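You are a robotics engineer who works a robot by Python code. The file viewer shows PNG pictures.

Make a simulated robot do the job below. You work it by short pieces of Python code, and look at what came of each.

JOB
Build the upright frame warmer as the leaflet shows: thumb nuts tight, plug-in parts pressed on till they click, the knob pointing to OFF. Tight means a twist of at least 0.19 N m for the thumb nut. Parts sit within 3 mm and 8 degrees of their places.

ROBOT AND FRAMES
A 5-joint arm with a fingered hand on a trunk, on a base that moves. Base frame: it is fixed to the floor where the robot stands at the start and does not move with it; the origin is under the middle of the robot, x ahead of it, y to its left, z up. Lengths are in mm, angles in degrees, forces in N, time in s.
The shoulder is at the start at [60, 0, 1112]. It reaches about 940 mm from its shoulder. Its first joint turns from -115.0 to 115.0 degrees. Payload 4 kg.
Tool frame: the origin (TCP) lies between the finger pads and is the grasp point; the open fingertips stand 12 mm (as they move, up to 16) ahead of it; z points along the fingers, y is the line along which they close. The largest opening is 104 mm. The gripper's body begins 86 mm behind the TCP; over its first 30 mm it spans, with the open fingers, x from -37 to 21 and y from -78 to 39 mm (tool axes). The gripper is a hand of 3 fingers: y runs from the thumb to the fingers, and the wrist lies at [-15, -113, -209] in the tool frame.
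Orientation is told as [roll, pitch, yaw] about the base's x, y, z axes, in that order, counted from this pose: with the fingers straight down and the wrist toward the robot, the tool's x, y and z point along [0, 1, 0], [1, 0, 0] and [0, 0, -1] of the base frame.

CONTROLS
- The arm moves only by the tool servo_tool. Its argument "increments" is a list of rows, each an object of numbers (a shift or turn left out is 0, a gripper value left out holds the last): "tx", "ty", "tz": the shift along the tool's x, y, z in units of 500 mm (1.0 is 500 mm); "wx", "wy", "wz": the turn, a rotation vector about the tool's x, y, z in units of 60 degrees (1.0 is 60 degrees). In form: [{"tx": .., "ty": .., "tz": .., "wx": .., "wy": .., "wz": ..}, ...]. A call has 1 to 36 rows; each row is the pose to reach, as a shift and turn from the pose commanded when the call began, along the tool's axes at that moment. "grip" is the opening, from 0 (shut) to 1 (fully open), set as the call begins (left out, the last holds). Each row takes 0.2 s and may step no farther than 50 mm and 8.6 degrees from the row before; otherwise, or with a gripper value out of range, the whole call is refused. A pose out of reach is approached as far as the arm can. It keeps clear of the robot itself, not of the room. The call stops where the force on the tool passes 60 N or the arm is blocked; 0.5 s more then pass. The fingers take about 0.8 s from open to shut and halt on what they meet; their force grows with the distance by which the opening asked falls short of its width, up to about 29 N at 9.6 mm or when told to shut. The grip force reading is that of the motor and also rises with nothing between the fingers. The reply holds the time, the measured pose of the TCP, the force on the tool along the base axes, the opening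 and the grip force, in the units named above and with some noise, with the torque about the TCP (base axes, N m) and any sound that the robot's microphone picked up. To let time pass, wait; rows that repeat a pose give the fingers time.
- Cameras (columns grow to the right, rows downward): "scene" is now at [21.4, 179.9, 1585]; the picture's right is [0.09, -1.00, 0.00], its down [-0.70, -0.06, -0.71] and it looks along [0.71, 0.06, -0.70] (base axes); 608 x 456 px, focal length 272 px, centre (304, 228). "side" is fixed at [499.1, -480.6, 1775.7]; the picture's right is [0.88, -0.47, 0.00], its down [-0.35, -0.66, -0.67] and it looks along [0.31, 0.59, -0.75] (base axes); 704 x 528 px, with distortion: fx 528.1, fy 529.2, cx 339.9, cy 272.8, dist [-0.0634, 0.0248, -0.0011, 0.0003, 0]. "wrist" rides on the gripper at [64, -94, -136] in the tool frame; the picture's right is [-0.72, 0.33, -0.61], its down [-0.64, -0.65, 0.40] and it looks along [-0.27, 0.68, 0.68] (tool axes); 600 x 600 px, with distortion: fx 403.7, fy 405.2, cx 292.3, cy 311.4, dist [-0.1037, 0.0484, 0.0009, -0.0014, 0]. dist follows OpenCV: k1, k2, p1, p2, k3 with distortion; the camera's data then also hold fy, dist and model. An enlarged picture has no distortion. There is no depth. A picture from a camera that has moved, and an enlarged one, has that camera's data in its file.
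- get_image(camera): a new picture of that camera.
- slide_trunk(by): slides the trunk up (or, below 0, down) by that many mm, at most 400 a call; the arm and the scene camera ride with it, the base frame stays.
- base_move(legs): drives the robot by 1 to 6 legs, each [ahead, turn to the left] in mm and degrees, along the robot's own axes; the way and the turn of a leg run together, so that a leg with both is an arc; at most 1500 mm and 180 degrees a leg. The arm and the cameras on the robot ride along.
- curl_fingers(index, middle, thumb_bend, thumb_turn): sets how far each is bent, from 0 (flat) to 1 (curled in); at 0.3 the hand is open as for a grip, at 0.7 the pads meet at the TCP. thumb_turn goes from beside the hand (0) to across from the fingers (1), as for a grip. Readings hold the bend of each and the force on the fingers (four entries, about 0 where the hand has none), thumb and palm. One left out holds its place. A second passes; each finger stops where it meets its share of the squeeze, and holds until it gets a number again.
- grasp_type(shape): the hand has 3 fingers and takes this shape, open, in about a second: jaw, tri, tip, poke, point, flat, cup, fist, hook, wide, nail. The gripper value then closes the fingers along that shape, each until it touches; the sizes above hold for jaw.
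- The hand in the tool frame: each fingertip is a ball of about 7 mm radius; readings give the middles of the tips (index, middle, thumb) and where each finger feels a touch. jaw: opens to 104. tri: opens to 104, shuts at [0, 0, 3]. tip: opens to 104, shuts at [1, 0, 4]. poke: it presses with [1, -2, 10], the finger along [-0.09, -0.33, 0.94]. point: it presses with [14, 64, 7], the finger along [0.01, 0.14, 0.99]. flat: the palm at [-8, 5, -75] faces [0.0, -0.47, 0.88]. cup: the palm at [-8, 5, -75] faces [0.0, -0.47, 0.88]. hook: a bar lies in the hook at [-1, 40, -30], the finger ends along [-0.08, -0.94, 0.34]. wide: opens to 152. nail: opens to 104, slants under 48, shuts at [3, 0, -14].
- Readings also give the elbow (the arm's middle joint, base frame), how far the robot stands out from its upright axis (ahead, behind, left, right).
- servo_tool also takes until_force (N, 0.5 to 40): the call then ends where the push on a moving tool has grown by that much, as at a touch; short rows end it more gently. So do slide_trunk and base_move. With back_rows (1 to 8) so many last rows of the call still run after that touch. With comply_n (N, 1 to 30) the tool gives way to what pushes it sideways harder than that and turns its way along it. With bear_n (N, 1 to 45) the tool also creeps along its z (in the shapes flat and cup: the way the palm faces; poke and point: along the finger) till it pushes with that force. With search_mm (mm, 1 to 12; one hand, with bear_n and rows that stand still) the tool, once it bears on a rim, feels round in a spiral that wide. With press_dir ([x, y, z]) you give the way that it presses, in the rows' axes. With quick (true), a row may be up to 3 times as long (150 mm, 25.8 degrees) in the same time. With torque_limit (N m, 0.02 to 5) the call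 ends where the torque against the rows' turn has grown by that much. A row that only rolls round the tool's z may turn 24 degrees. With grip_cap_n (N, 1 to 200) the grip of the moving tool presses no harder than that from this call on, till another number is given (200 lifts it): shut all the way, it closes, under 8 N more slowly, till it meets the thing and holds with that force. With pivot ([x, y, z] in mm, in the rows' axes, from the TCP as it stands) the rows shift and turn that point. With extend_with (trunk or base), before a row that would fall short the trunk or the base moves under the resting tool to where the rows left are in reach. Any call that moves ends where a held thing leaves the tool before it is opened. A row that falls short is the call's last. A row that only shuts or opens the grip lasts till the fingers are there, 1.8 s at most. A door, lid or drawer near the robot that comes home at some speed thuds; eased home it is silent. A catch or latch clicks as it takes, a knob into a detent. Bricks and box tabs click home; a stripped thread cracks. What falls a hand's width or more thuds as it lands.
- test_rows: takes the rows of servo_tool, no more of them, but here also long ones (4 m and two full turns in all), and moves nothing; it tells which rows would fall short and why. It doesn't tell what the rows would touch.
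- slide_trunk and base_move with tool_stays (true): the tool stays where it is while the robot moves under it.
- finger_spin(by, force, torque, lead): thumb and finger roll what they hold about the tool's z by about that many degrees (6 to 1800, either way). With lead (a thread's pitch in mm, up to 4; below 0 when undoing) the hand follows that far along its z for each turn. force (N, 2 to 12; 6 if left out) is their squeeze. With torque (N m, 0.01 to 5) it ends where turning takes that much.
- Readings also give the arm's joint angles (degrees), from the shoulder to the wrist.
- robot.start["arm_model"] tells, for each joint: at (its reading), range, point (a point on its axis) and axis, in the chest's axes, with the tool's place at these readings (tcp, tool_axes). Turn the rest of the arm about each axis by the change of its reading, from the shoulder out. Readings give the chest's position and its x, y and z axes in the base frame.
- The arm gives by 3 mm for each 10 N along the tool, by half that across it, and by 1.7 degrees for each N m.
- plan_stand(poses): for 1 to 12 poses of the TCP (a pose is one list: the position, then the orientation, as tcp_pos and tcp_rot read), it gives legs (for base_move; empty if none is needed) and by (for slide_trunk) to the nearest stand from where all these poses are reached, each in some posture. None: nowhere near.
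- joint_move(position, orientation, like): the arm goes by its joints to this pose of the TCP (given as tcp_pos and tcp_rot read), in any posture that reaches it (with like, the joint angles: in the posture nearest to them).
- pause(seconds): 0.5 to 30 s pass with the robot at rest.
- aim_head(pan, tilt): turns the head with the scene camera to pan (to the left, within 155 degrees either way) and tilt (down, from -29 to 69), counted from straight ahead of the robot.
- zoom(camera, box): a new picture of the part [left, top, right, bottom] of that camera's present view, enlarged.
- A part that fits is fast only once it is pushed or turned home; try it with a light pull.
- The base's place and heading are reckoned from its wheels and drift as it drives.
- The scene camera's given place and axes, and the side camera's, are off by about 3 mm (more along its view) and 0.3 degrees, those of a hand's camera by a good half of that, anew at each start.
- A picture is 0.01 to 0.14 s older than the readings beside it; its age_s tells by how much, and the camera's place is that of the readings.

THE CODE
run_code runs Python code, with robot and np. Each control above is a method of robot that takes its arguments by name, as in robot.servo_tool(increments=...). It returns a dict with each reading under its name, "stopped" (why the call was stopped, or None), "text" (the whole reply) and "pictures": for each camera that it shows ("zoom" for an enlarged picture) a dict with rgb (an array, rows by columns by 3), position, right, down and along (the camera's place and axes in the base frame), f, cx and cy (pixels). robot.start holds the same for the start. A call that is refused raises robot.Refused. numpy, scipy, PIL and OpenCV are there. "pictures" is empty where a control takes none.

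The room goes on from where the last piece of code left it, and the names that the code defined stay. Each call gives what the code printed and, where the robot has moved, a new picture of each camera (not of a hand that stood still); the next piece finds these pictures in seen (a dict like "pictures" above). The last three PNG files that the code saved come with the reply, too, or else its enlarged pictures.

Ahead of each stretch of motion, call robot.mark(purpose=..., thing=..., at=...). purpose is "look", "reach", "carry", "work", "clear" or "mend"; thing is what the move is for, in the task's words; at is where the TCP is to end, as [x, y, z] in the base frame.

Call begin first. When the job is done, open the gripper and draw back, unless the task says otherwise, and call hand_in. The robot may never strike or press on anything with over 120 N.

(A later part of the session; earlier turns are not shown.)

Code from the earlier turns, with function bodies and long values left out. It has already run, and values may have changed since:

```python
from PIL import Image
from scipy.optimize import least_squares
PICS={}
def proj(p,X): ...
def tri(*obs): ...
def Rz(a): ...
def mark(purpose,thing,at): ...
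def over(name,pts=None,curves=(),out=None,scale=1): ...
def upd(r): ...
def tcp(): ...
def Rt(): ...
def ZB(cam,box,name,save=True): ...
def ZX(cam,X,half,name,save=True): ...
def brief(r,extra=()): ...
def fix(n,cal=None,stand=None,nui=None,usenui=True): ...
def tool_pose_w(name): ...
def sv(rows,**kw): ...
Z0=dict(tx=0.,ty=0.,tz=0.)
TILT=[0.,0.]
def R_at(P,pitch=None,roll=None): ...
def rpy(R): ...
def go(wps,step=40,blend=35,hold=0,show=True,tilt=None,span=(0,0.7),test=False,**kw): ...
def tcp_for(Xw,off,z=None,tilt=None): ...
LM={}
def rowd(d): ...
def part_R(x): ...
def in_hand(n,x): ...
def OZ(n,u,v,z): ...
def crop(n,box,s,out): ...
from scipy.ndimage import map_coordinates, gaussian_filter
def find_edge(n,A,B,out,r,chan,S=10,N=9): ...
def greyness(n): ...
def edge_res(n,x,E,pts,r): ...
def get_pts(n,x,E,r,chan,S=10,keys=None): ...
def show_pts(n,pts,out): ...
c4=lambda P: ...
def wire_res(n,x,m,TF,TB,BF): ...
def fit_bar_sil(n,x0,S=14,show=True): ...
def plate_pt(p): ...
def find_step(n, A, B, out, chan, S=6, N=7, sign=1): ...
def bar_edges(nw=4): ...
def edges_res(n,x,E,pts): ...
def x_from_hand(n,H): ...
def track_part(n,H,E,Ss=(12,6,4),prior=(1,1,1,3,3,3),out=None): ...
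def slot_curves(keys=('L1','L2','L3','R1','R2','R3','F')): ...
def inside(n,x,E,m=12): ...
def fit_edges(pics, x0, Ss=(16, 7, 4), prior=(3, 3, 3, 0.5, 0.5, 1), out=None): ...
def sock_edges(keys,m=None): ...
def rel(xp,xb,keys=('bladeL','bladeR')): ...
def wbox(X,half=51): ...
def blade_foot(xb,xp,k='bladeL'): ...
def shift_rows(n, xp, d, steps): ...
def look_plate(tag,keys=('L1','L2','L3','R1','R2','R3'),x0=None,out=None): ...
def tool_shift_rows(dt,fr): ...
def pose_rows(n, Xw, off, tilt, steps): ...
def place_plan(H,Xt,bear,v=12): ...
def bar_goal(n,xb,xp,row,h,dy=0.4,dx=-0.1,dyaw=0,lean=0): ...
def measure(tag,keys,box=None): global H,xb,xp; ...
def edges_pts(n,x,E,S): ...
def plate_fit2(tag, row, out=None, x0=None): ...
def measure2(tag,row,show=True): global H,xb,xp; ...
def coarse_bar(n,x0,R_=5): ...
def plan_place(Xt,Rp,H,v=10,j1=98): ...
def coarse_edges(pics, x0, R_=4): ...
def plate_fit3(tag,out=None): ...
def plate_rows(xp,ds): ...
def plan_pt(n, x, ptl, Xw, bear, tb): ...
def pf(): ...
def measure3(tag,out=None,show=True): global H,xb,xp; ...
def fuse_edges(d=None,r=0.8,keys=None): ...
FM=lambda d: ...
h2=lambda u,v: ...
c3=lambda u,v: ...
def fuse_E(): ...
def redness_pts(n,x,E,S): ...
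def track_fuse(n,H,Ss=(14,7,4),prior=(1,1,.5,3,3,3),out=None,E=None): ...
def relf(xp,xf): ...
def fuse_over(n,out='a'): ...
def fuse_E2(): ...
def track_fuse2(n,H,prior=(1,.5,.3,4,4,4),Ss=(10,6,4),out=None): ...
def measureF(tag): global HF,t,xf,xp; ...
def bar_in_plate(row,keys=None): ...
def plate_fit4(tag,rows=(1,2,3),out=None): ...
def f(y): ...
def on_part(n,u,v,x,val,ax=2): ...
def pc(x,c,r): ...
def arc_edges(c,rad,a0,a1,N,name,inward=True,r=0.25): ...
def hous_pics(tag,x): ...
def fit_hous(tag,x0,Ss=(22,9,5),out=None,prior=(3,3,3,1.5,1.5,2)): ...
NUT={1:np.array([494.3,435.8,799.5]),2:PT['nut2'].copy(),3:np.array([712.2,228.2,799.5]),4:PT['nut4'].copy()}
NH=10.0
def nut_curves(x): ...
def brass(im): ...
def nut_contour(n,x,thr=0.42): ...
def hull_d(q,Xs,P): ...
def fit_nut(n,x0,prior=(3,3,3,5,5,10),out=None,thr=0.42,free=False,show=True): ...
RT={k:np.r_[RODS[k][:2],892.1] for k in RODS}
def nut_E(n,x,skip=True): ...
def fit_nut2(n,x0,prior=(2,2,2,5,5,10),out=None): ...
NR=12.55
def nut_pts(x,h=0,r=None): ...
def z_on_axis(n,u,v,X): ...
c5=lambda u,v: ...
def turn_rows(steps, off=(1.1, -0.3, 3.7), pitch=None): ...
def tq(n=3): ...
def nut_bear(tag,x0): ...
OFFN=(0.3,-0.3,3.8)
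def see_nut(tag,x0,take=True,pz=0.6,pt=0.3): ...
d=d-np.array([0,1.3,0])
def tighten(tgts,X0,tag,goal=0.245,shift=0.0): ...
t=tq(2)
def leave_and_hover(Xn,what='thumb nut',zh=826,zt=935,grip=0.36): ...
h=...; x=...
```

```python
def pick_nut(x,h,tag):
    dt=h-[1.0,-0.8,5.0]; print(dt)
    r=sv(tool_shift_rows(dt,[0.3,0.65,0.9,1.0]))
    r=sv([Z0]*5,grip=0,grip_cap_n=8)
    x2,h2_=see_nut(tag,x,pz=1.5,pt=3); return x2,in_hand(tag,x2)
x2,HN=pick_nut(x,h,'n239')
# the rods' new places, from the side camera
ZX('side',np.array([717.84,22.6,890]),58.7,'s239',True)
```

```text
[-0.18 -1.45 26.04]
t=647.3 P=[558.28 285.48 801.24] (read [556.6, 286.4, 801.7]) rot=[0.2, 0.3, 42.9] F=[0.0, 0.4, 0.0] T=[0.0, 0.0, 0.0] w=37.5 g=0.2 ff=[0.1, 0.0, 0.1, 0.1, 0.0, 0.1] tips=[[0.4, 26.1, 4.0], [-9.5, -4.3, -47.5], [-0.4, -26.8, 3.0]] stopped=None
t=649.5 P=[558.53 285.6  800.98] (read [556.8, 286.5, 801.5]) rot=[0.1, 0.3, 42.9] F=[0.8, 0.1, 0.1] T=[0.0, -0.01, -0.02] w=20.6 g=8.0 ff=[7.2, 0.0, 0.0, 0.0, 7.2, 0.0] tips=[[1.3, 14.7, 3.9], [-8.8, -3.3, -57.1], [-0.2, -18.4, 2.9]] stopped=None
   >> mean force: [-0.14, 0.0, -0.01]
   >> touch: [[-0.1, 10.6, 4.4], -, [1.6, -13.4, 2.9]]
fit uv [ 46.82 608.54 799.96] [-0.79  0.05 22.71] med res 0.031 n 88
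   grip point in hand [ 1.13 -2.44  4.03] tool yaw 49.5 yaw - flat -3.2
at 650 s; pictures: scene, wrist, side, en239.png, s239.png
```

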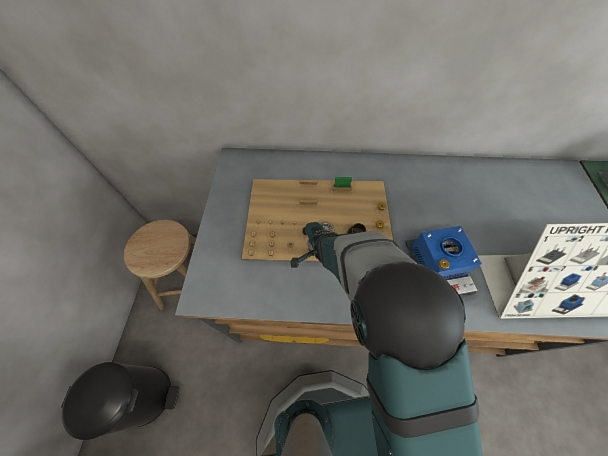

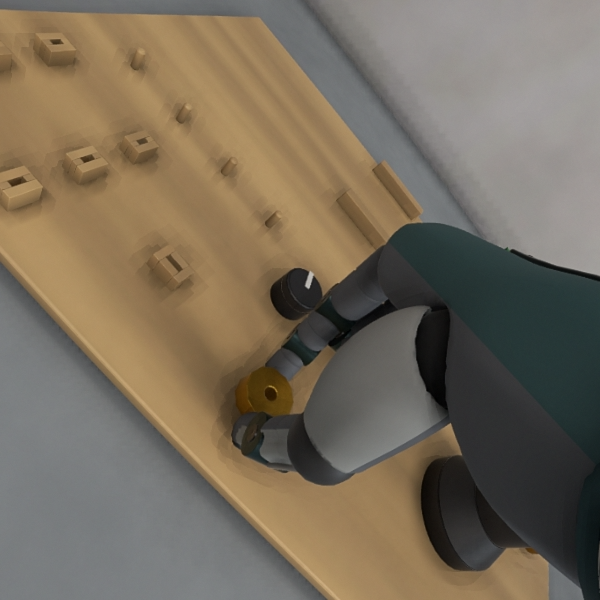

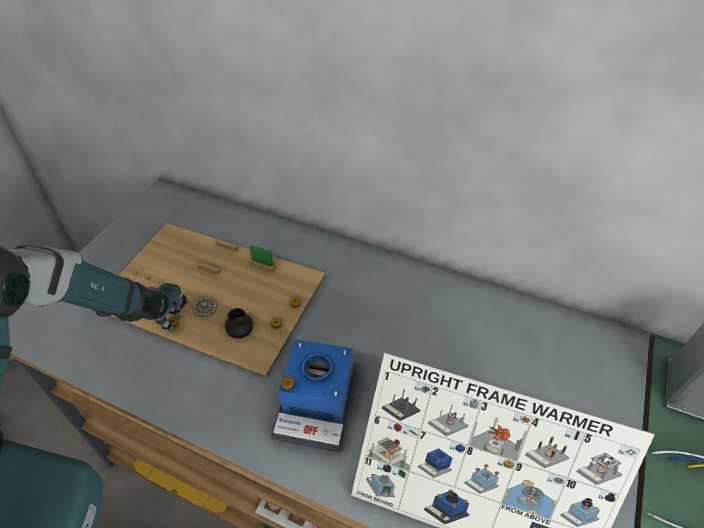

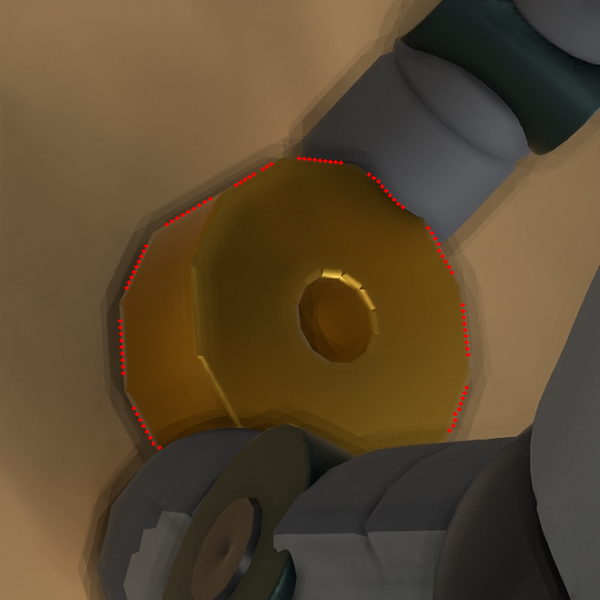

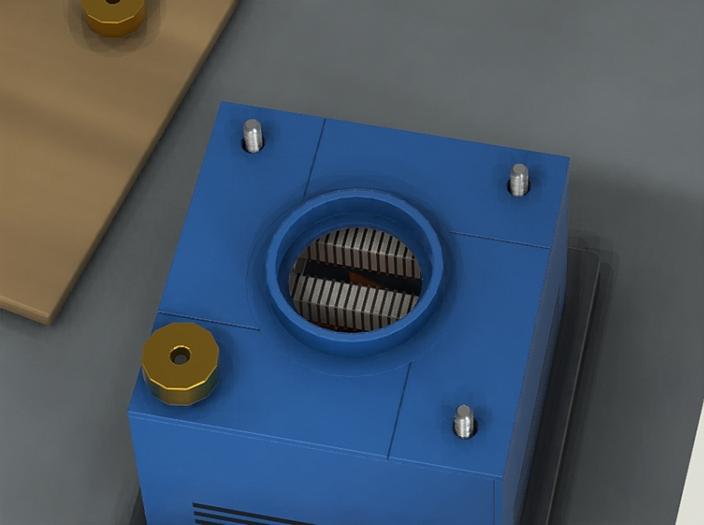

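```python
LM.pop('nut2',None)
for k in ('Brez','OFF'): LM.pop(k,None)
RT0={k:v.copy() for k,v in RT.items()}; C0=np.array([717.84,22.6,0])
def base_from(obs):
    # obs {rod: world xy}; rigid move of the base since the start
    f=lambda y,k:(RT0[k]-C0)@Rz(y[2]).T+C0+[y[0],y[1],0]
    s=least_squares(lambda y:np.concatenate([(f(y,k)-X)[:2] for k,X in obs.items()]),np.zeros(3))
    for k in RT: RT[k]=f(s.x,k)
    print('base moved',s.x.round(2),'res',s.fun.round(2)); return s.x
BM=base_from({k:OZ('s239',p[0]-.3,p[1]-1.2,892.1) for k,p in {'BL':(252.5,124.5),'BR':(519,168.5),'FR':(464,410.5)}.items()})
def carry_nut(k,H,tag,zmid=942):
    P=tcp_for(RT[k],H[0]*[1,1,0],z=925); P0=tcp(); mark('carry','thumb nut',[P[0],P[1],900])
    L=np.linalg.norm((P-P0)[:2])
    if L>300:
        M1=P0+(P-P0)*0.25; M1[2]=905; M2=P0+(P-P0)*0.7; M2[2]=zmid; w=[P0+[0,0,35],M1,M2,P+[0,0,12],P]
    else:
        M1=P0+(P-P0)*0.15; M1[2]=925; M2=P0+(P-P0)*0.6; M2[2]=zmid; w=[P0+[0,0,60],M1,M2,P+[0,0,10],P]
    r=go(w,step=38,blend=35,hold=1)
    ZB('wrist',[205,335,325,455],tag,False)
    x=fit_nut(tag,x_from_hand(tag,H),prior=(1,1,.5,3,3,10),show=False); x,H=fit_nut2(tag,x,prior=(1.5,1.5,1,4,4,10))
    over(tag,pts=[RT[k]],curves=nut_curves(x)[::2],out='o'); return x,H
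xa,Ha=carry_nut('BR',HN,'n240')
```

```text
base moved [-0.79  2.27 -1.88] res [-0.14  0.21  0.08 -0.16  0.06 -0.05]
t=653.0 P=[798.57 -59.37 924.85] (read [797.9, -58.2, 924.2]) rot=[-0.1, 0.3, 5.5] F=[-0.6, 0.0, -0.2] T=[-0.01, -0.01, -0.01] w=20.5 g=7.4 ff=[7.0, 0.1, 0.0, 0.0, 7.1, 0.0] tips=[[-0.3, 15.4, 4.2], [-9.1, -2.4, -57.1], [-0.2, -18.4, 2.9]] stopped=None
   >> touch: [[0.1, 10.8, 4.2], -, [1.3, -14.2, 3.1]]
   err [ 0.6  -0.37 -0.15]
fit uv [466.17 630.75 922.5 ] [ -0.44  -1.07 -14.57] med res 0.023 n 77
  in hand [ 0.57 -1.2   2.35]
at 653 s; pictures: scene, wrist, side, o.png
```

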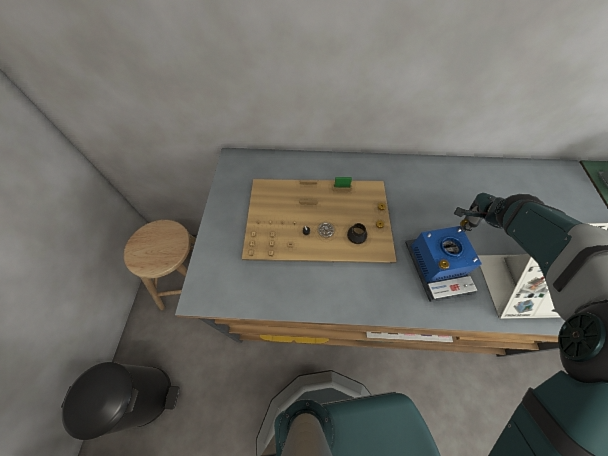

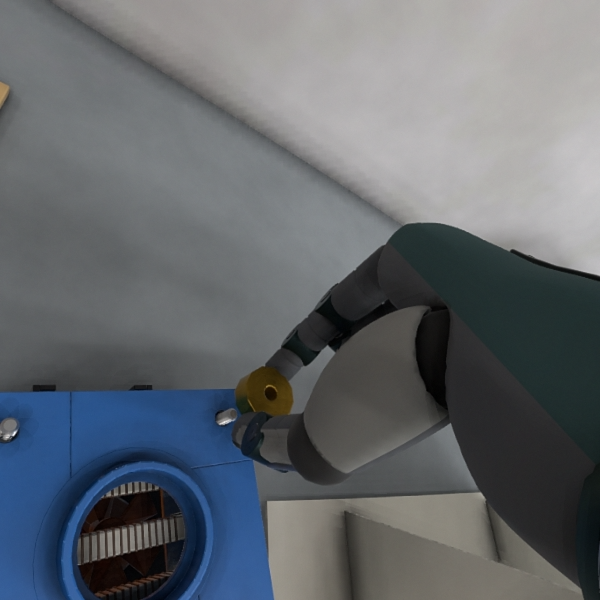

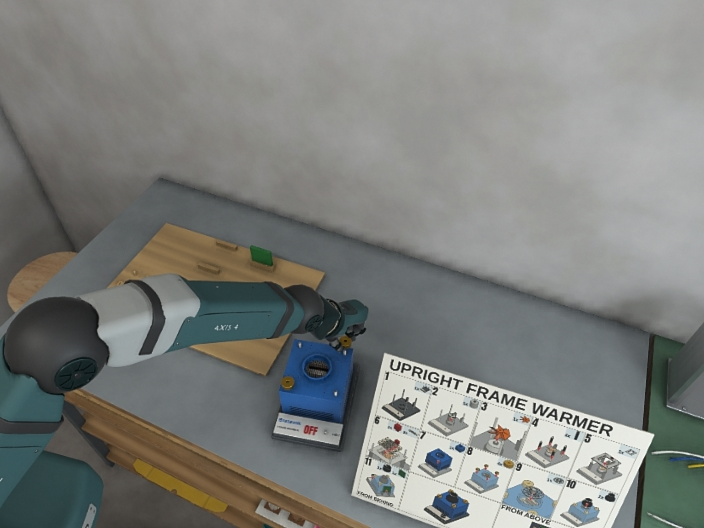

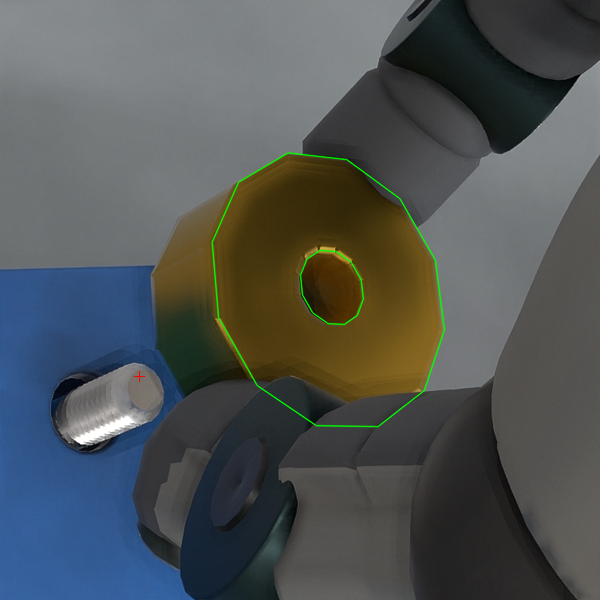

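```python
def rod_in_hand(n,u,v):
    P,R=tool_pose_w(n); dz=0.5*(PICS[n]['tcp'][2]-PICS[n]['st']['tcp_pos'][2]); X=OZ(n,u,v,892.1+dz); return X,(X-P)@R
X,hr=rod_in_hand('n240',145,392); print(X,RT['BR'],hr)
ZX('side',RT['BR']+[0,0,12],58.7,'s240',False); crop('s240',(292,180,412,330),5,'c')
```

```text
[780.98  29.7  892.43] [781.8   31.13 892.1 ] [ 0.35 -3.93 32.44]
at 653 s; pictures: c.png
```

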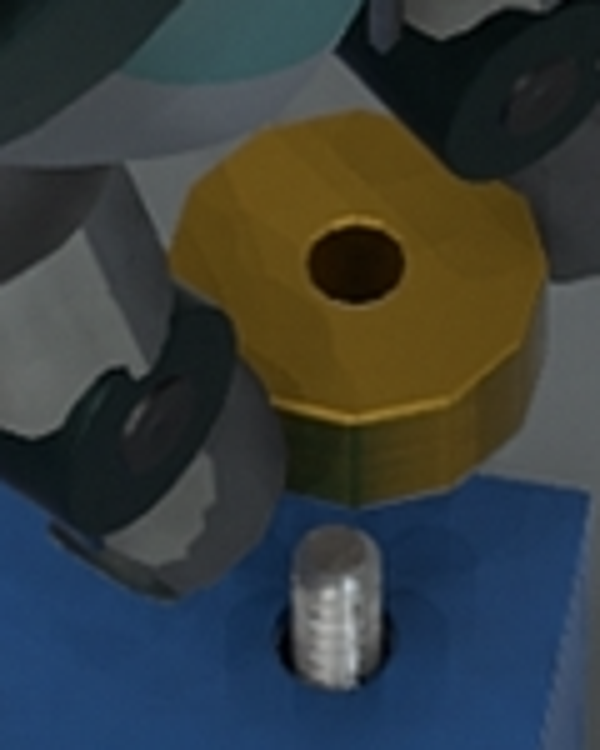

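```python
c5=lambda u,v:((u+.5)/5-.5+292,(v+.5)/5-.5+180)
def pair(n,s,hole_w,hole_s,rod_w,rod_s):
    # the side camera's bias is taken out with the rod, whose height is known
    Xr,hr=rod_in_hand(n,*rod_w); b=np.array(c5(*rod_s))-proj(fix(s),Xr)
    Xn,e=tri((fix(n),*hole_w),(fix(s),*(np.array(c5(*hole_s))-b))); P,R=tool_pose_w(n)
    print('side bias',b.round(1),'nut in hand',((Xn-P)@R).round(2),'rod',hr.round(2),'miss',e.round(2)); return (Xr-Xn)@R
dt=pair('n240','s240',(331,286),(356,261),(145,392),(337,551)); print(dt)
```

```text
side bias [-0.4 -2.7] nut in hand [ 1.09 -1.92  1.43] rod [ 0.35 -3.93 32.44] miss [0.09 0.09]
[-0.74 -2.01 31.01]
at 653 s; pictures: none, as the robot has not moved
```

```python
def set_nut(dt,H,tag):
    d=Rt()@np.array([dt[0],dt[1],0]); z0=dt[2]-7.1
    zs=[4,9,z0-10,z0-8,z0-6.5,z0-5,z0-3.5,z0-2.2,z0-1.2,z0-.4,z0+.4,z0+1.2,z0+2,z0+2.8]
    r=sv([rowd([d[0],d[1],-z]) for z in zs],until_force=2.5)
    ZB('wrist',[205,335,325,455],tag,False)
    x=fit_nut(tag,x_from_hand(tag,H),prior=(1,1,.5,3,3,10),show=False); return fit_nut2(tag,x,prior=(1.5,1.5,1,4,4,10),out='e')
xa,Ha=set_nut(dt,Ha,'n241')
```

```text
t=656.0 P=[796.08 -59.21 901.31] (read [797.2, -59.5, 899.8]) rot=[-0.1, 0.3, 5.5] F=[-1.0, -1.6, 0.9] T=[-0.03, -0.03, 0.0] w=18.3 g=8.0 ff=[6.7, 0.1, 0.0, 0.0, 7.1, 0.0] tips=[[-0.3, 15.4, 4.2], [-8.6, -2.4, -58.8], [1.2, -19.4, 2.4]] stopped=stopped in row 13: the force on the tool changed by as much as was asked; the commanded pose now lies on the row's line, as far along as the tool got
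   >> touch: [[0.0, 11.2, 4.4], -, [0.4, -13.4, 3.4]]
   >> stopped in row 13: the force on the tool changed by as much as was asked; the commanded pose now lies on the row's line, as far along as the tool got
fit uv [464.75 628.42 899.48] [ -1.9    0.79 -16.84] med res 0.014 n 62
  in hand [ 0.4  -1.46  1.84]
at 656 s; pictures: scene, wrist, side, en241.png
```

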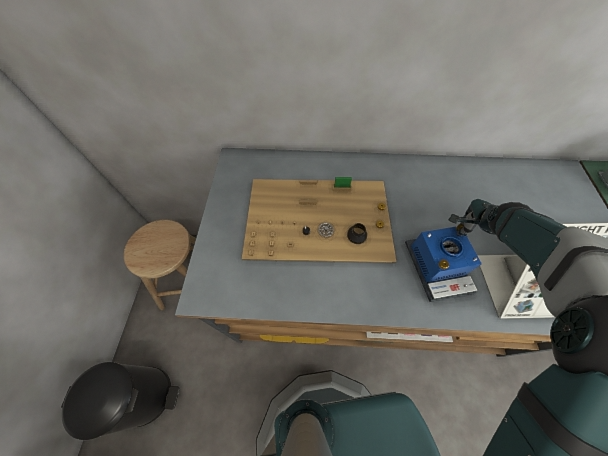

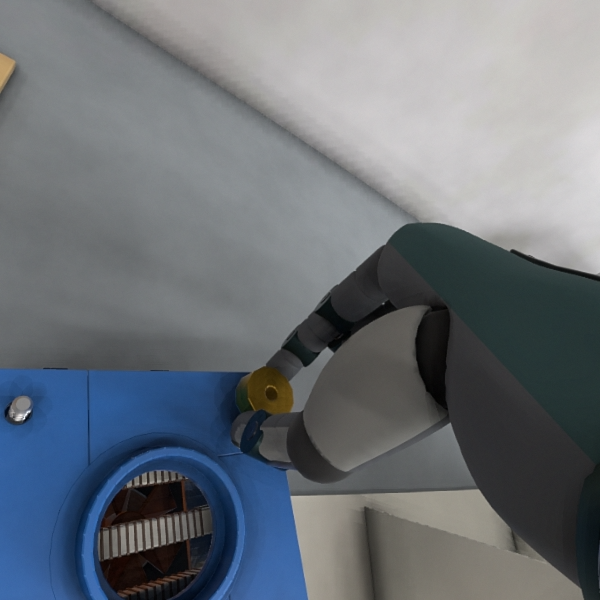

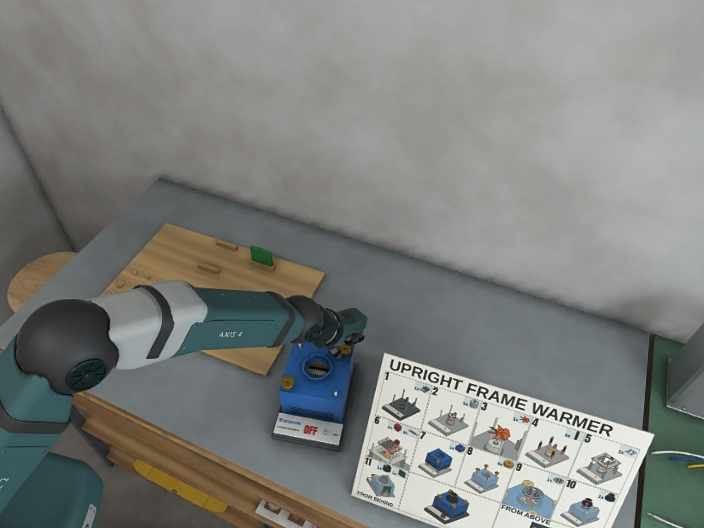

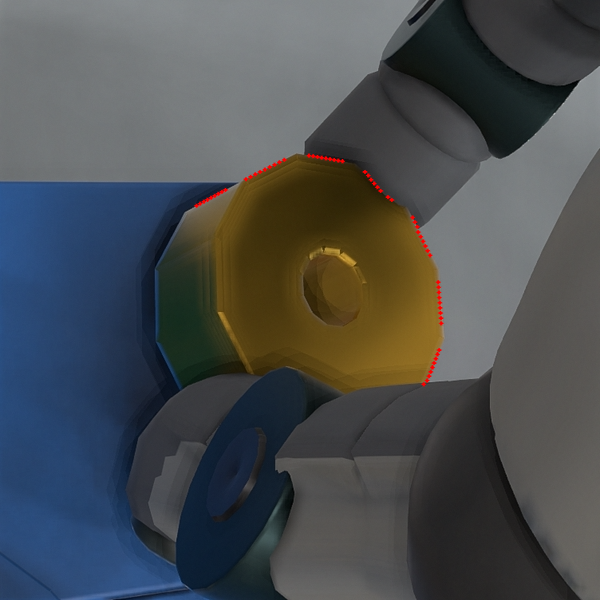

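```python
mark('work','thumb nut',tcp()-[0,0,4])
r=upd(robot.finger_spin(by=1300,lead=1.25,force=7,torque=0.08)); brief(r)
x,h=see_nut('n242',np.r_[RT['BR'][:2],895.2,0,0,0],pz=1.5)
ZX('side',RT['BR']+[0,0,12],58.7,'s242',False); crop('s242',(292,200,412,350),5,'c')
```

```text
t=709.5 P=[795.63 -59.31 897.26] (read [796.0, -59.1, 898.6]) rot=[-0.1, 0.3, 5.5] F=[-0.2, 0.5, -0.1] T=[-0.03, 0.0, 0.01] w=25.4 g=0.1 ff=[0.0, 0.0, 0.0, 0.0, 0.0, 0.0] tips=[[0.1, 20.3, 4.2], [-9.0, -2.9, -50.6], [1.7, -23.6, 3.1]] stopped=the twist at the wrist rose to the torque asked for
   >> fingers rolled: 1089.0
   >> strokes: 27
   >> stopped: the twist at the wrist rose to the torque asked for
fit uv [465.74 627.95 894.48] [-1.61  1.21 -8.25] med res 0.016 n 63
   grip point in hand [-0.55 -1.02  5.78] tool yaw 12.2 yaw - flat -9.5
at 710 s; pictures: scene, wrist, side, en242.png, c.png
```

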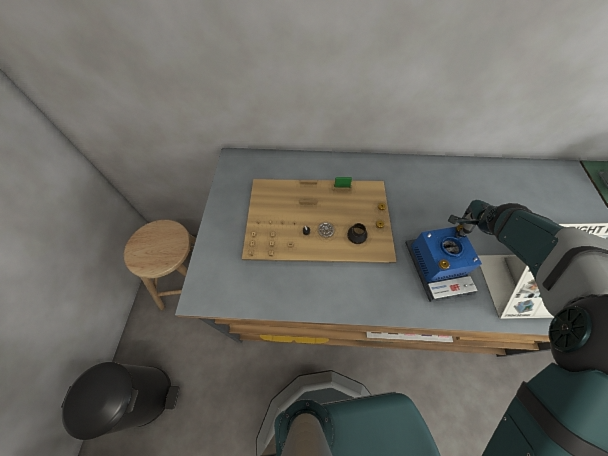

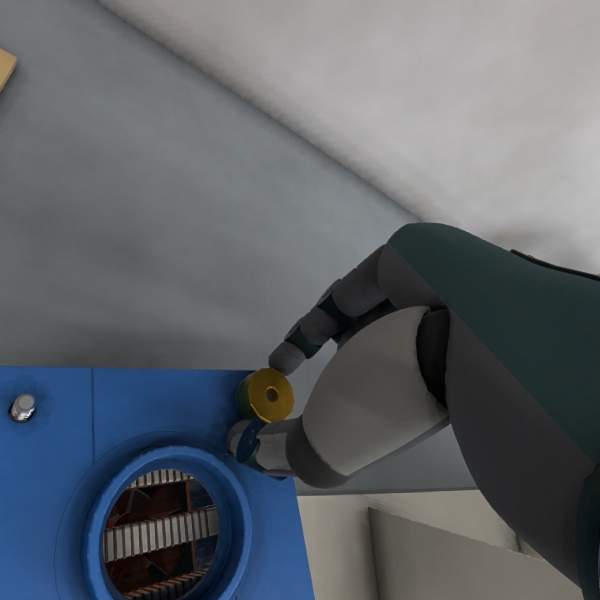

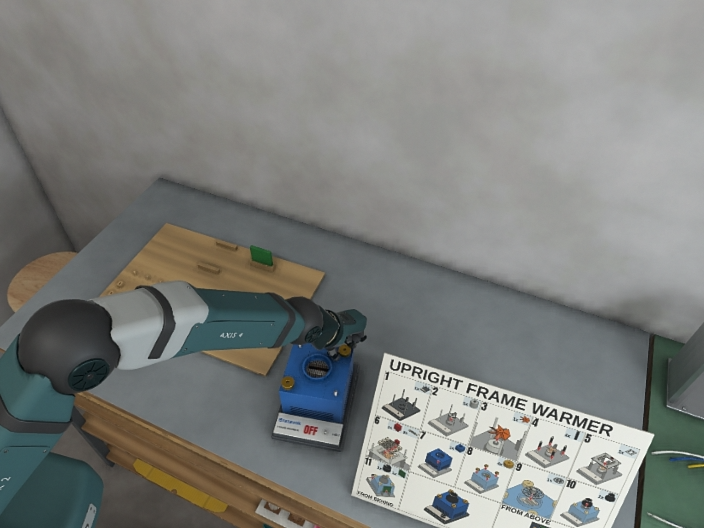

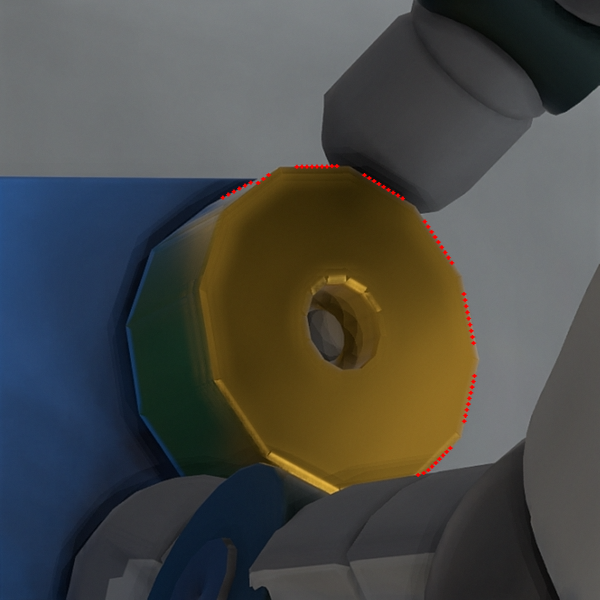

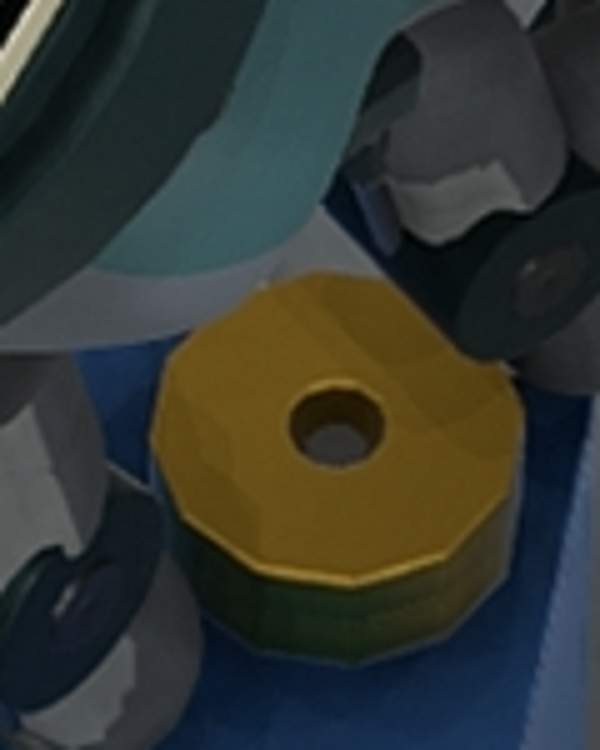

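```python
def nut_E(n,x,skip=True):
    q=fix(n); R=part_R(x); cam=(q['position']-x[:3])@R; a=np.radians(15+30*np.arange(13)); E={}; rb=.25
    Vt=np.c_[np.cos(a),np.sin(a),np.zeros(13)]*(NR-rb/0.966); fr=[]
    for i in range(12):
        m=np.array([np.cos(a[i]+np.pi/12),np.sin(a[i]+np.pi/12),0]); front=(cam-m*12)@m>0; fr.append(front)
        A,B=Vt[i]*.8+Vt[i+1]*.2,Vt[i]*.2+Vt[i+1]*.8
        if front: E[f'b{i}x']=(A-[0,0,NH-rb],B-[0,0,NH-rb],m-[0,0,1],rb)
        else: E[f't{i}x']=(A-[0,0,rb],B-[0,0,rb],m+[0,0,1],rb)
    for i in range(12):
        if fr[i]!=fr[i-1]: E[f'v{i}x']=(Vt[i]-[0,0,2],Vt[i]-[0,0,NH-2],Vt[i]/NR,rb)
    im=gaussian_filter(PICS[n]['rgb'].astype(float),(1,1,0)); b=brass(im); good=(b>0.12)|((im[...,1]>im[...,2]*1.02)&(im[...,1]>im[...,0]*1.25)); out={}
    for k,(A,B,o_,r) in E.items():
        ok=True
        for X in (A,B,(A+B)/2):
            p=proj(q,x[:3]+R@X); c=proj(q,x[:3]+R@[0,0,-5]); p=p+(c-p)/np.linalg.norm(c-p)*9
            if p.min()<5 or p.max()>594 or not good[int(p[1]),int(p[0])]: ok=False
        if ok: out[k]=(A,B,o_,r)
    return out
def see_nut(tag,x0,take=True,pz=0.6,pt=0.3):
    if take: ZB('wrist',[215,340,315,440],tag,False)
    x=fit_nut(tag,x0,prior=(2,2,.1 if pz<1 else 1.0,pt,pt,15),show=False)
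    for it in range(2):
        xs=x.copy()
        if pt<1: xs[3:5]=0
        if pz<1: xs[2]=x0[2]
        x=fit_edges({tag:nut_E(tag,x)},xs if it else x,Ss=(7,4),prior=(2,2,pz,pt,pt,5),out='e' if it else None)
    P,R=tool_pose_w(tag); h=(x[:3]+part_R(x)@[0,0,-3]-P)@R; print('   grip point in hand',h.round(2),'tool yaw',rpy(R)[2].round(1),'yaw - flat',((rpy(R)[2]-x[5]+15)%30-15).round(1)); return x,h
def line_up(x,h,n,want=4.0,lo=-19.5):
    yaw=rpy(tool_pose_w(n)[1])[2]; a=(want-(yaw-x[5]))%30
    if a<3: a+=0
    y0=rpy(R_at(tcp()))[2]; ros=np.linspace(TILT[0],-25,200); ys=[rpy(R_at(tcp(),0,r_))[2]-y0 for r_ in ros]; ro=float(np.interp(a,ys,ros))
    if ro<lo: ro=float(np.interp(a-30,[-10,0]+ys[1:],[TILT[0]+7,TILT[0]]+list(ros[1:])))
    d=Rt()@(h-[0.4,-0.8,4.6]); print('turn back',round(a,1),'roll',round(ro,1),'shift',d.round(1))
    m=max(2,int(abs(ro-TILT[0])/3.5)+1); r=sv(turn_rows([(TILT[0]+(ro-TILT[0])*k/m,d*k/m) for k in range(1,m+1)]+[(ro,d)],OFFN)); TILT[0]=ro
x,h=see_nut('n242',np.r_[x[:2],895.2,0,0,x[5]],False)
line_up(x,h,'n242')
x,h=see_nut('n243',np.r_[x[:2],895.2,0,0,x[5]])
```

```text
fit uv [464.73 627.44 895.34] [ 0.18  0.19 -8.98] med res 0.021 n 80
fit uv [464.73 627.45 895.34] [ 0.14  0.06 -9.06] med res 0.019 n 81
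   grip point in hand [ 0.05 -1.86  4.92] tool yaw 12.2 yaw - flat -8.7
turn back 12.7 roll -9.1 shift [-1.  -0.5 -0.3]
t=710.7 P=[795.65 -58.9  897.02] (read [794.1, -59.2, 896.6]) rot=[-9.0, -0.2, 18.0] F=[0.1, 0.2, 1.2] T=[0.0, 0.03, 0.01] w=26.1 g=0.1 ff=[0.1, 0.0, 0.1, 0.1, 0.5, 0.0] tips=[[0.3, 21.1, 4.0], [-8.6, -3.4, -47.8], [-0.6, -23.7, 2.7]] stopped=None
   >> touch: [-, -, [4.5, -26.1, 12.2]]
fit uv [465.09 627.57 896.03] [ 0.31 -0.18 -8.93] med res 0.01 n 80
fit uv [465.08 627.56 896.05] [ 0.33 -0.12 -8.92] med res 0.011 n 81
   grip point in hand [ 0.36 -1.78  3.96] tool yaw 24.7 yaw - flat 3.6
at 711 s; pictures: scene, wrist, side, en242.png, en243.png
```

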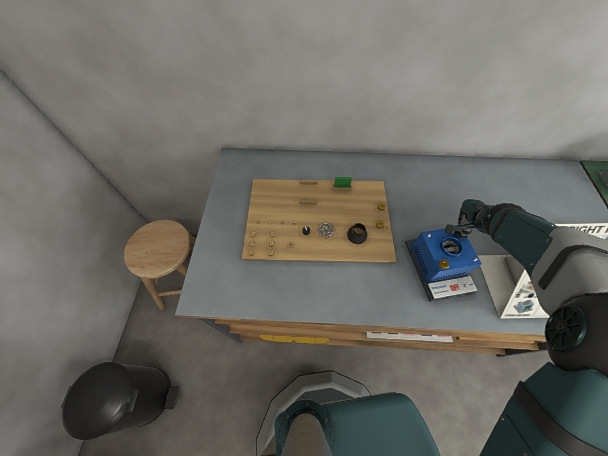

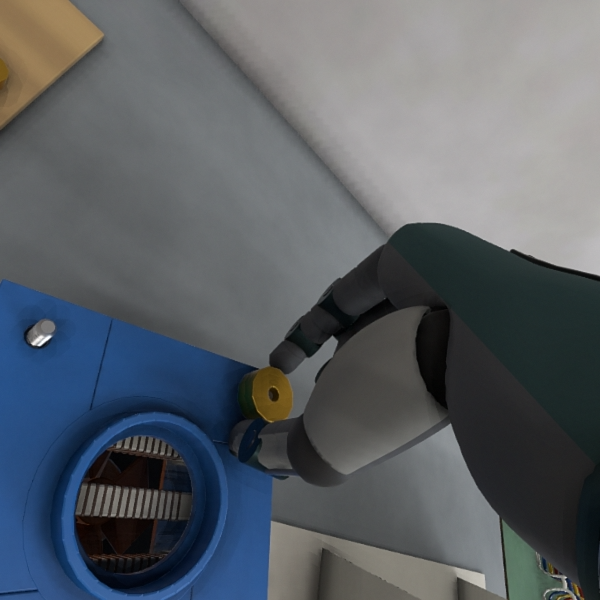

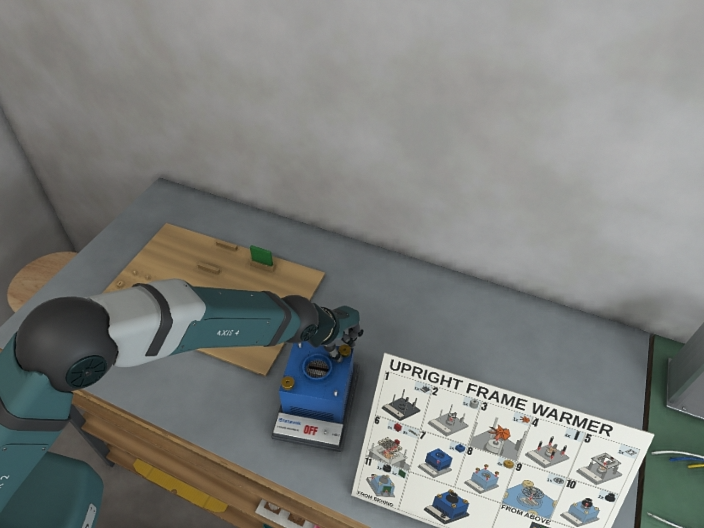

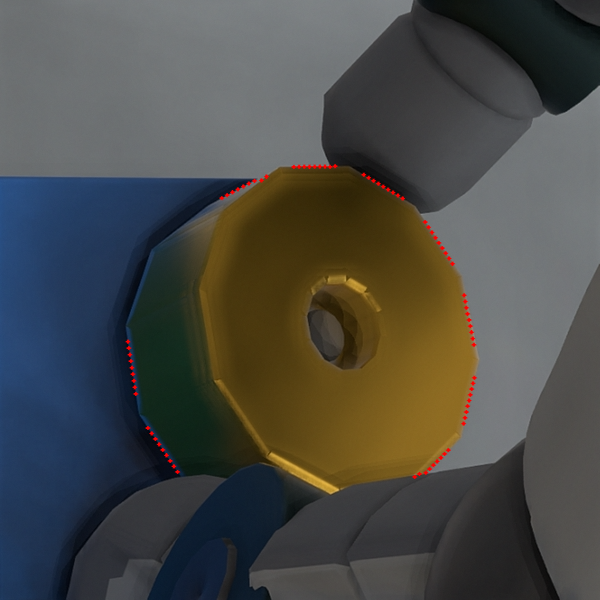

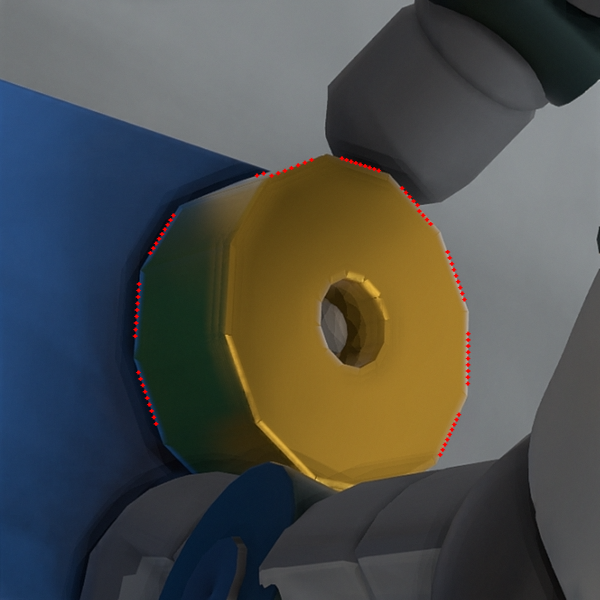

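```python
d=Rt()@np.array([0,-0.7,-0.7])
r=sv([rowd(d)]*4,grip=0,grip_cap_n=200)
x=tighten([2,6,10,13,16],np.r_[x[:2],895,0,0,x[5]],'n244',goal=0.245)
```

```text
t=712.4 P=[794.7  -59.13 898.25] (read [794.9, -59.4, 896.6]) rot=[-9.1, -0.1, 18.0] F=[0.6, 0.3, 0.4] T=[0.01, -0.07, 0.02] w=15.2 g=29.0 ff=[28.0, 0.0, 0.0, 0.0, 26.6, 0.1] tips=[[0.6, 16.3, 3.6], [-8.3, -2.3, -56.8], [-0.6, -17.5, 3.0]] stopped=None
   >> mean force: [1.12, 0.26, -0.26]
   >> touch: [[1.2, 12.5, 4.2], -, [-0.1, -12.4, 2.9]]
roll 2: Tz [0.13, 0.17] F(tool) [1.3 2.  1.4] nut -11.9 yaw-flat -8.7 in hand [ 0.1 -0.7  5.6] tips [0.2, 14.2, 3.5] [-2.5, -17.0, 3.1] ff 28.9 27.3 []
roll 6: Tz [0.21, 0.2] F(tool) [-0.8  2.7  1.2] nut -17.4 yaw-flat -9.0 in hand [ 0.1 -0.6  5.5] tips [0.2, 14.2, 3.5] [-0.9, -17.0, 2.5] ff 29.8 27.5 []
roll 10: Tz [0.22, 0.23] F(tool) [-0.7  1.5  2.4] nut -22.0 yaw-flat -9.4 in hand [ 0.5 -1.   5.4] tips [0.2, 14.2, 3.5] [-0.9, -17.0, 2.5] ff 29.3 28.2 []
roll 13: Tz [0.27, 0.24] F(tool) [-0.4  1.8  0.4] nut -27.5 yaw-flat -8.0 in hand [ 1.  -0.5  5.7] tips [0.2, 14.2, 3.5] [0.8, -17.6, 3.1] ff 30.6 28.4 []
at 720 s; pictures: scene, wrist, side, a.png
```

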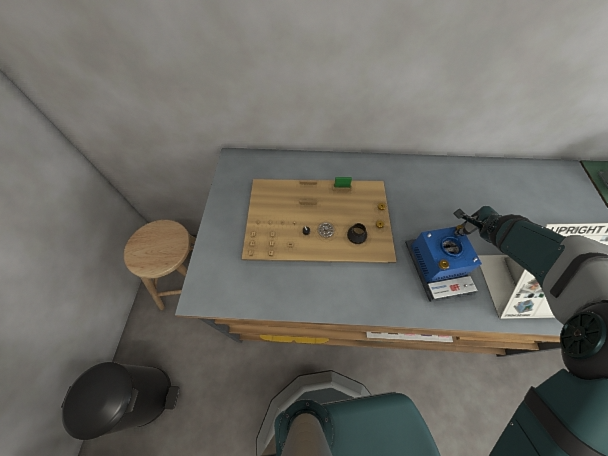

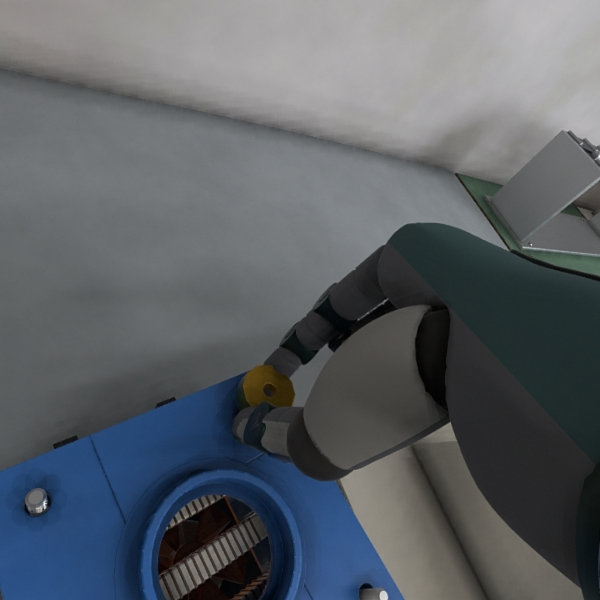

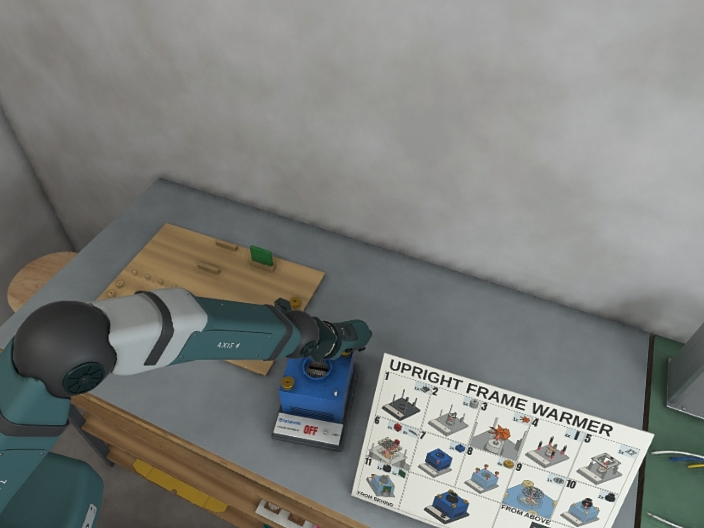

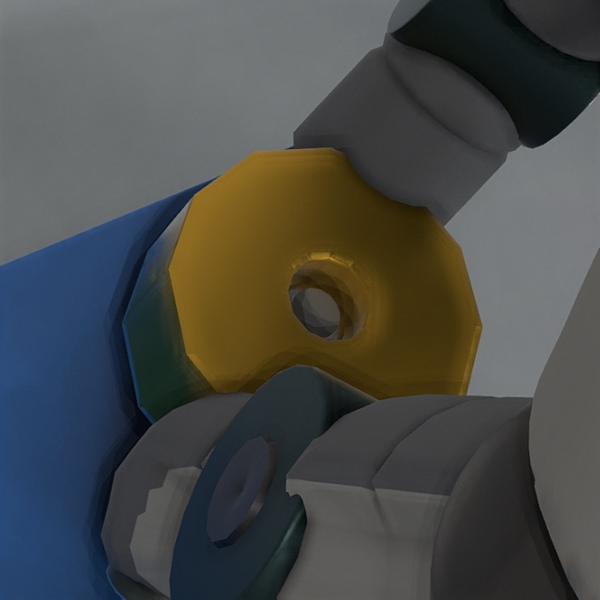

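```python
x=tighten([16],x,'n245'); t=tq(1)
def leave_and_hover2(Xn,what='thumb nut',zh=826,zt=930,grip=0.36):
    P0=tcp(); mark('clear',what,P0+[0,0,30])
    r=sv([Z0],grip=grip)
    P=tcp_for(Xn,[1.0,-1.0,0],z=zh,tilt=[0,0]); mark('reach',what,[P[0],P[1],801.6])
    M1=P0+(P-P0)*0.2; M1[2]=zt; M2=P0+(P-P0)*0.85; M2[2]=zt-5
    return go([P0+[0,0,26],M1,M2,P+[0,0,45],P],step=36,blend=30,tilt=[0,0],span=(0.08,0.6),hold=1)
if t>0.235:
    NUT[4]=np.array([776.2,261.5,799.5])
    leave_and_hover2(NUT[4])
    ZB('wrist',wbox(NUT[4]),'n246',False); x,h=see_nut('n246',np.r_[NUT[4],0,0,30.7],False)
```

```text
roll 16: Tz [0.27, 0.25] F(tool) [-0.1  0.9 -0.1] nut -29.7 yaw-flat -9.3 in hand [ 0.7 -0.4  5.9] tips [0.2, 14.2, 3.5] [0.8, -17.6, 3.1] ff 29.9 29.2 []
torque [0.25 0.27] mean [-0.01 -0.04  0.26] F [ 0.8 -0.9  0.1] ff [30.0, 0.1, 0.1, 0.1, 29.3, 0.0] tips [[0.2, 14.2, 3.5], [-7.7, -2.0, -59.5], [0.8, -17.6, 3.1]] touch [[1.5, 12.4, 4.0], None, [3.1, -12.8, 2.6]]
t=724.3 P=[795.12 -61.32 896.12] (read [794.8, -60.7, 898.5]) rot=[16.1, -0.1, -16.0] F=[0.5, -0.4, -1.3] T=[-0.01, -0.01, -0.03] w=38.8 g=0.0 ff=[0.1, 0.0, 0.0, 0.1, 0.1, 0.0] tips=[[-0.6, 26.0, 4.1], [-10.2, -4.6, -47.2], [-0.1, -26.8, 2.6]] stopped=None
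   >> mean force: [0.43, -0.24, -0.56]
t=727.0 P=[817.1  170.45 829.15] (read [817.7, 171.4, 828.7]) rot=[0.2, 0.0, 22.6] F=[0.2, 0.2, 1.2] T=[0.02, 0.0, 0.02] w=38.8 g=0.0 ff=[0.0, 0.0, 0.0, 0.0, 0.1, 0.0] tips=[[-0.6, 26.0, 4.1], [-10.2, -4.6, -47.2], [-0.1, -26.8, 2.6]] stopped=None
   err [-0.82 -0.35  3.15]
fit uv [281.39 768.2  800.31] [ 0.96 -0.16 31.38] med res 0.007 n 99
fit uv [281.35 768.21 800.39] [ 0.53 -0.29 30.93] med res 0.008 n 99
   grip point in hand [ 0.67 -1.12 31.76] tool yaw 29.4 yaw - flat -1.5
at 727 s; pictures: scene, wrist, side, a.png, en246.png
```

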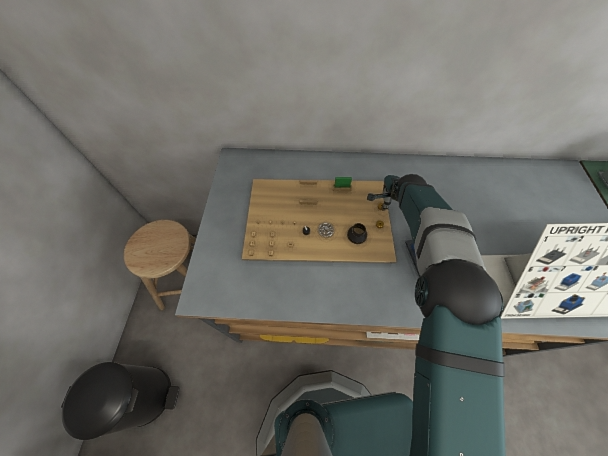

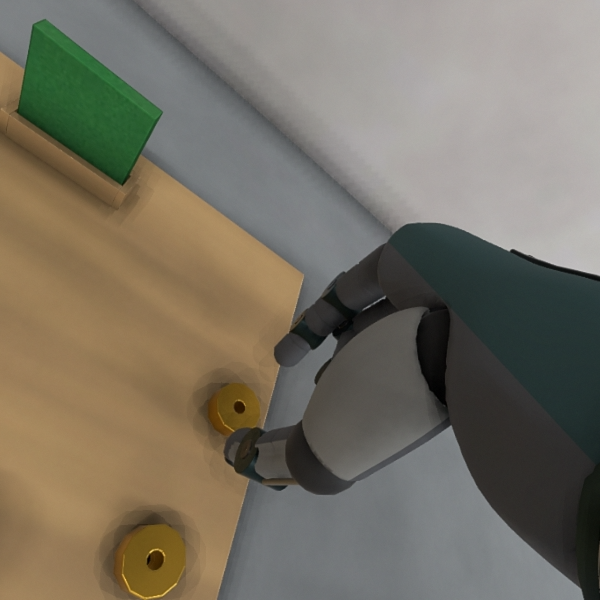

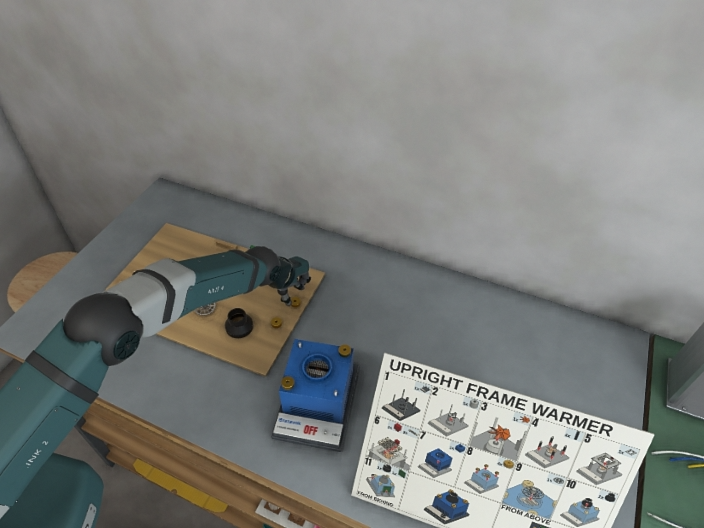

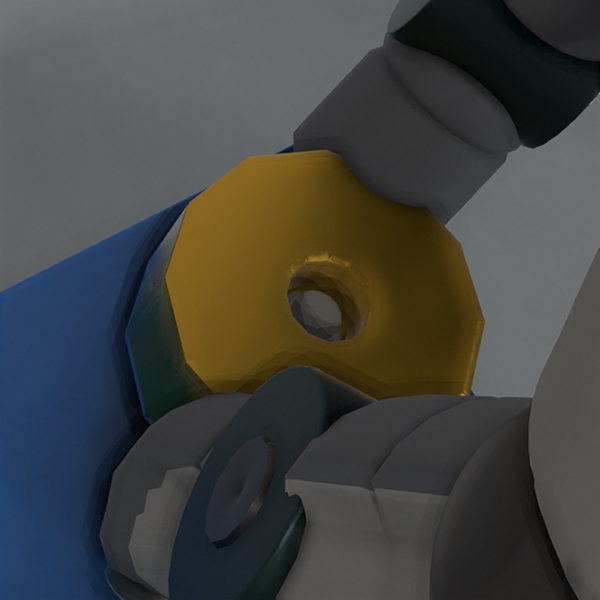

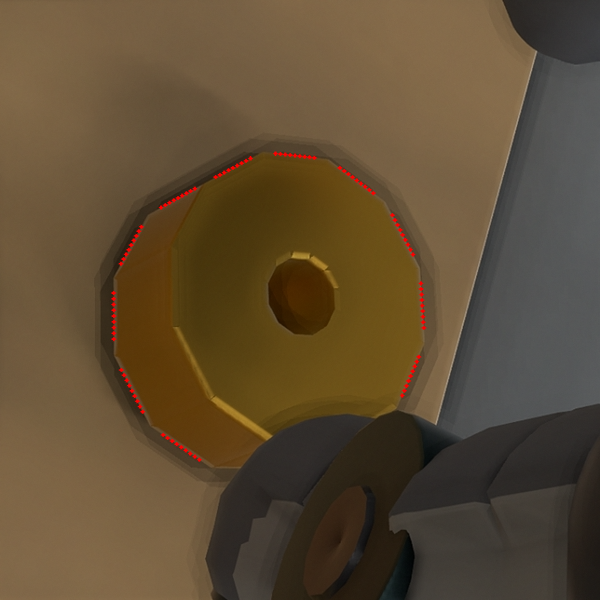

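```python
ZB('wrist',[0,10,210,220],'w246filt',False)
h=h+[0,0,0.3]
x2,HN=pick_nut(x,h,'n247')
ZB('wrist',[0,0,220,220],'w247filt',False)
ZX('side',np.array([717.84,22.6,890]),58.7,'s247',True)
```

```text
[-0.33 -0.32 27.06]
t=728.4 P=[816.09 170.14 801.51] (read [816.2, 169.3, 801.0]) rot=[0.2, -0.1, 22.6] F=[0.0, -0.1, -0.8] T=[-0.06, 0.02, 0.02] w=38.8 g=0.0 ff=[0.0, 0.1, 0.0, 0.0, 0.0, 0.1] tips=[[-0.6, 26.0, 4.1], [-10.2, -4.6, -47.2], [-0.1, -26.8, 2.6]] stopped=None
t=730.5 P=[816.19 170.25 801.61] (read [816.4, 169.5, 801.1]) rot=[0.2, -0.1, 22.6] F=[0.3, 0.0, -0.6] T=[0.03, 0.04, -0.01] w=22.2 g=7.7 ff=[6.4, 0.0, 0.0, 0.0, 6.3, 0.0] tips=[[-0.2, 18.1, 4.1], [-9.2, -4.2, -56.8], [-0.1, -16.8, 2.5]] stopped=None
   >> mean force: [-0.07, 0.04, 0.21]
   >> touch: [[-0.2, 12.8, 3.9], -, [0.6, -11.4, 2.9]]
fit uv [281.84 768.64 800.05] [-0.12 -0.36 30.1 ] med res 0.008 n 77
fit uv [281.83 768.63 800.06] [-0.15 -0.37 30.11] med res 0.008 n 78
   grip point in hand [0.11 0.26 4.55] tool yaw 29.4 yaw - flat -0.7
at 731 s; pictures: scene, wrist, side, en247.png, s247.png
```

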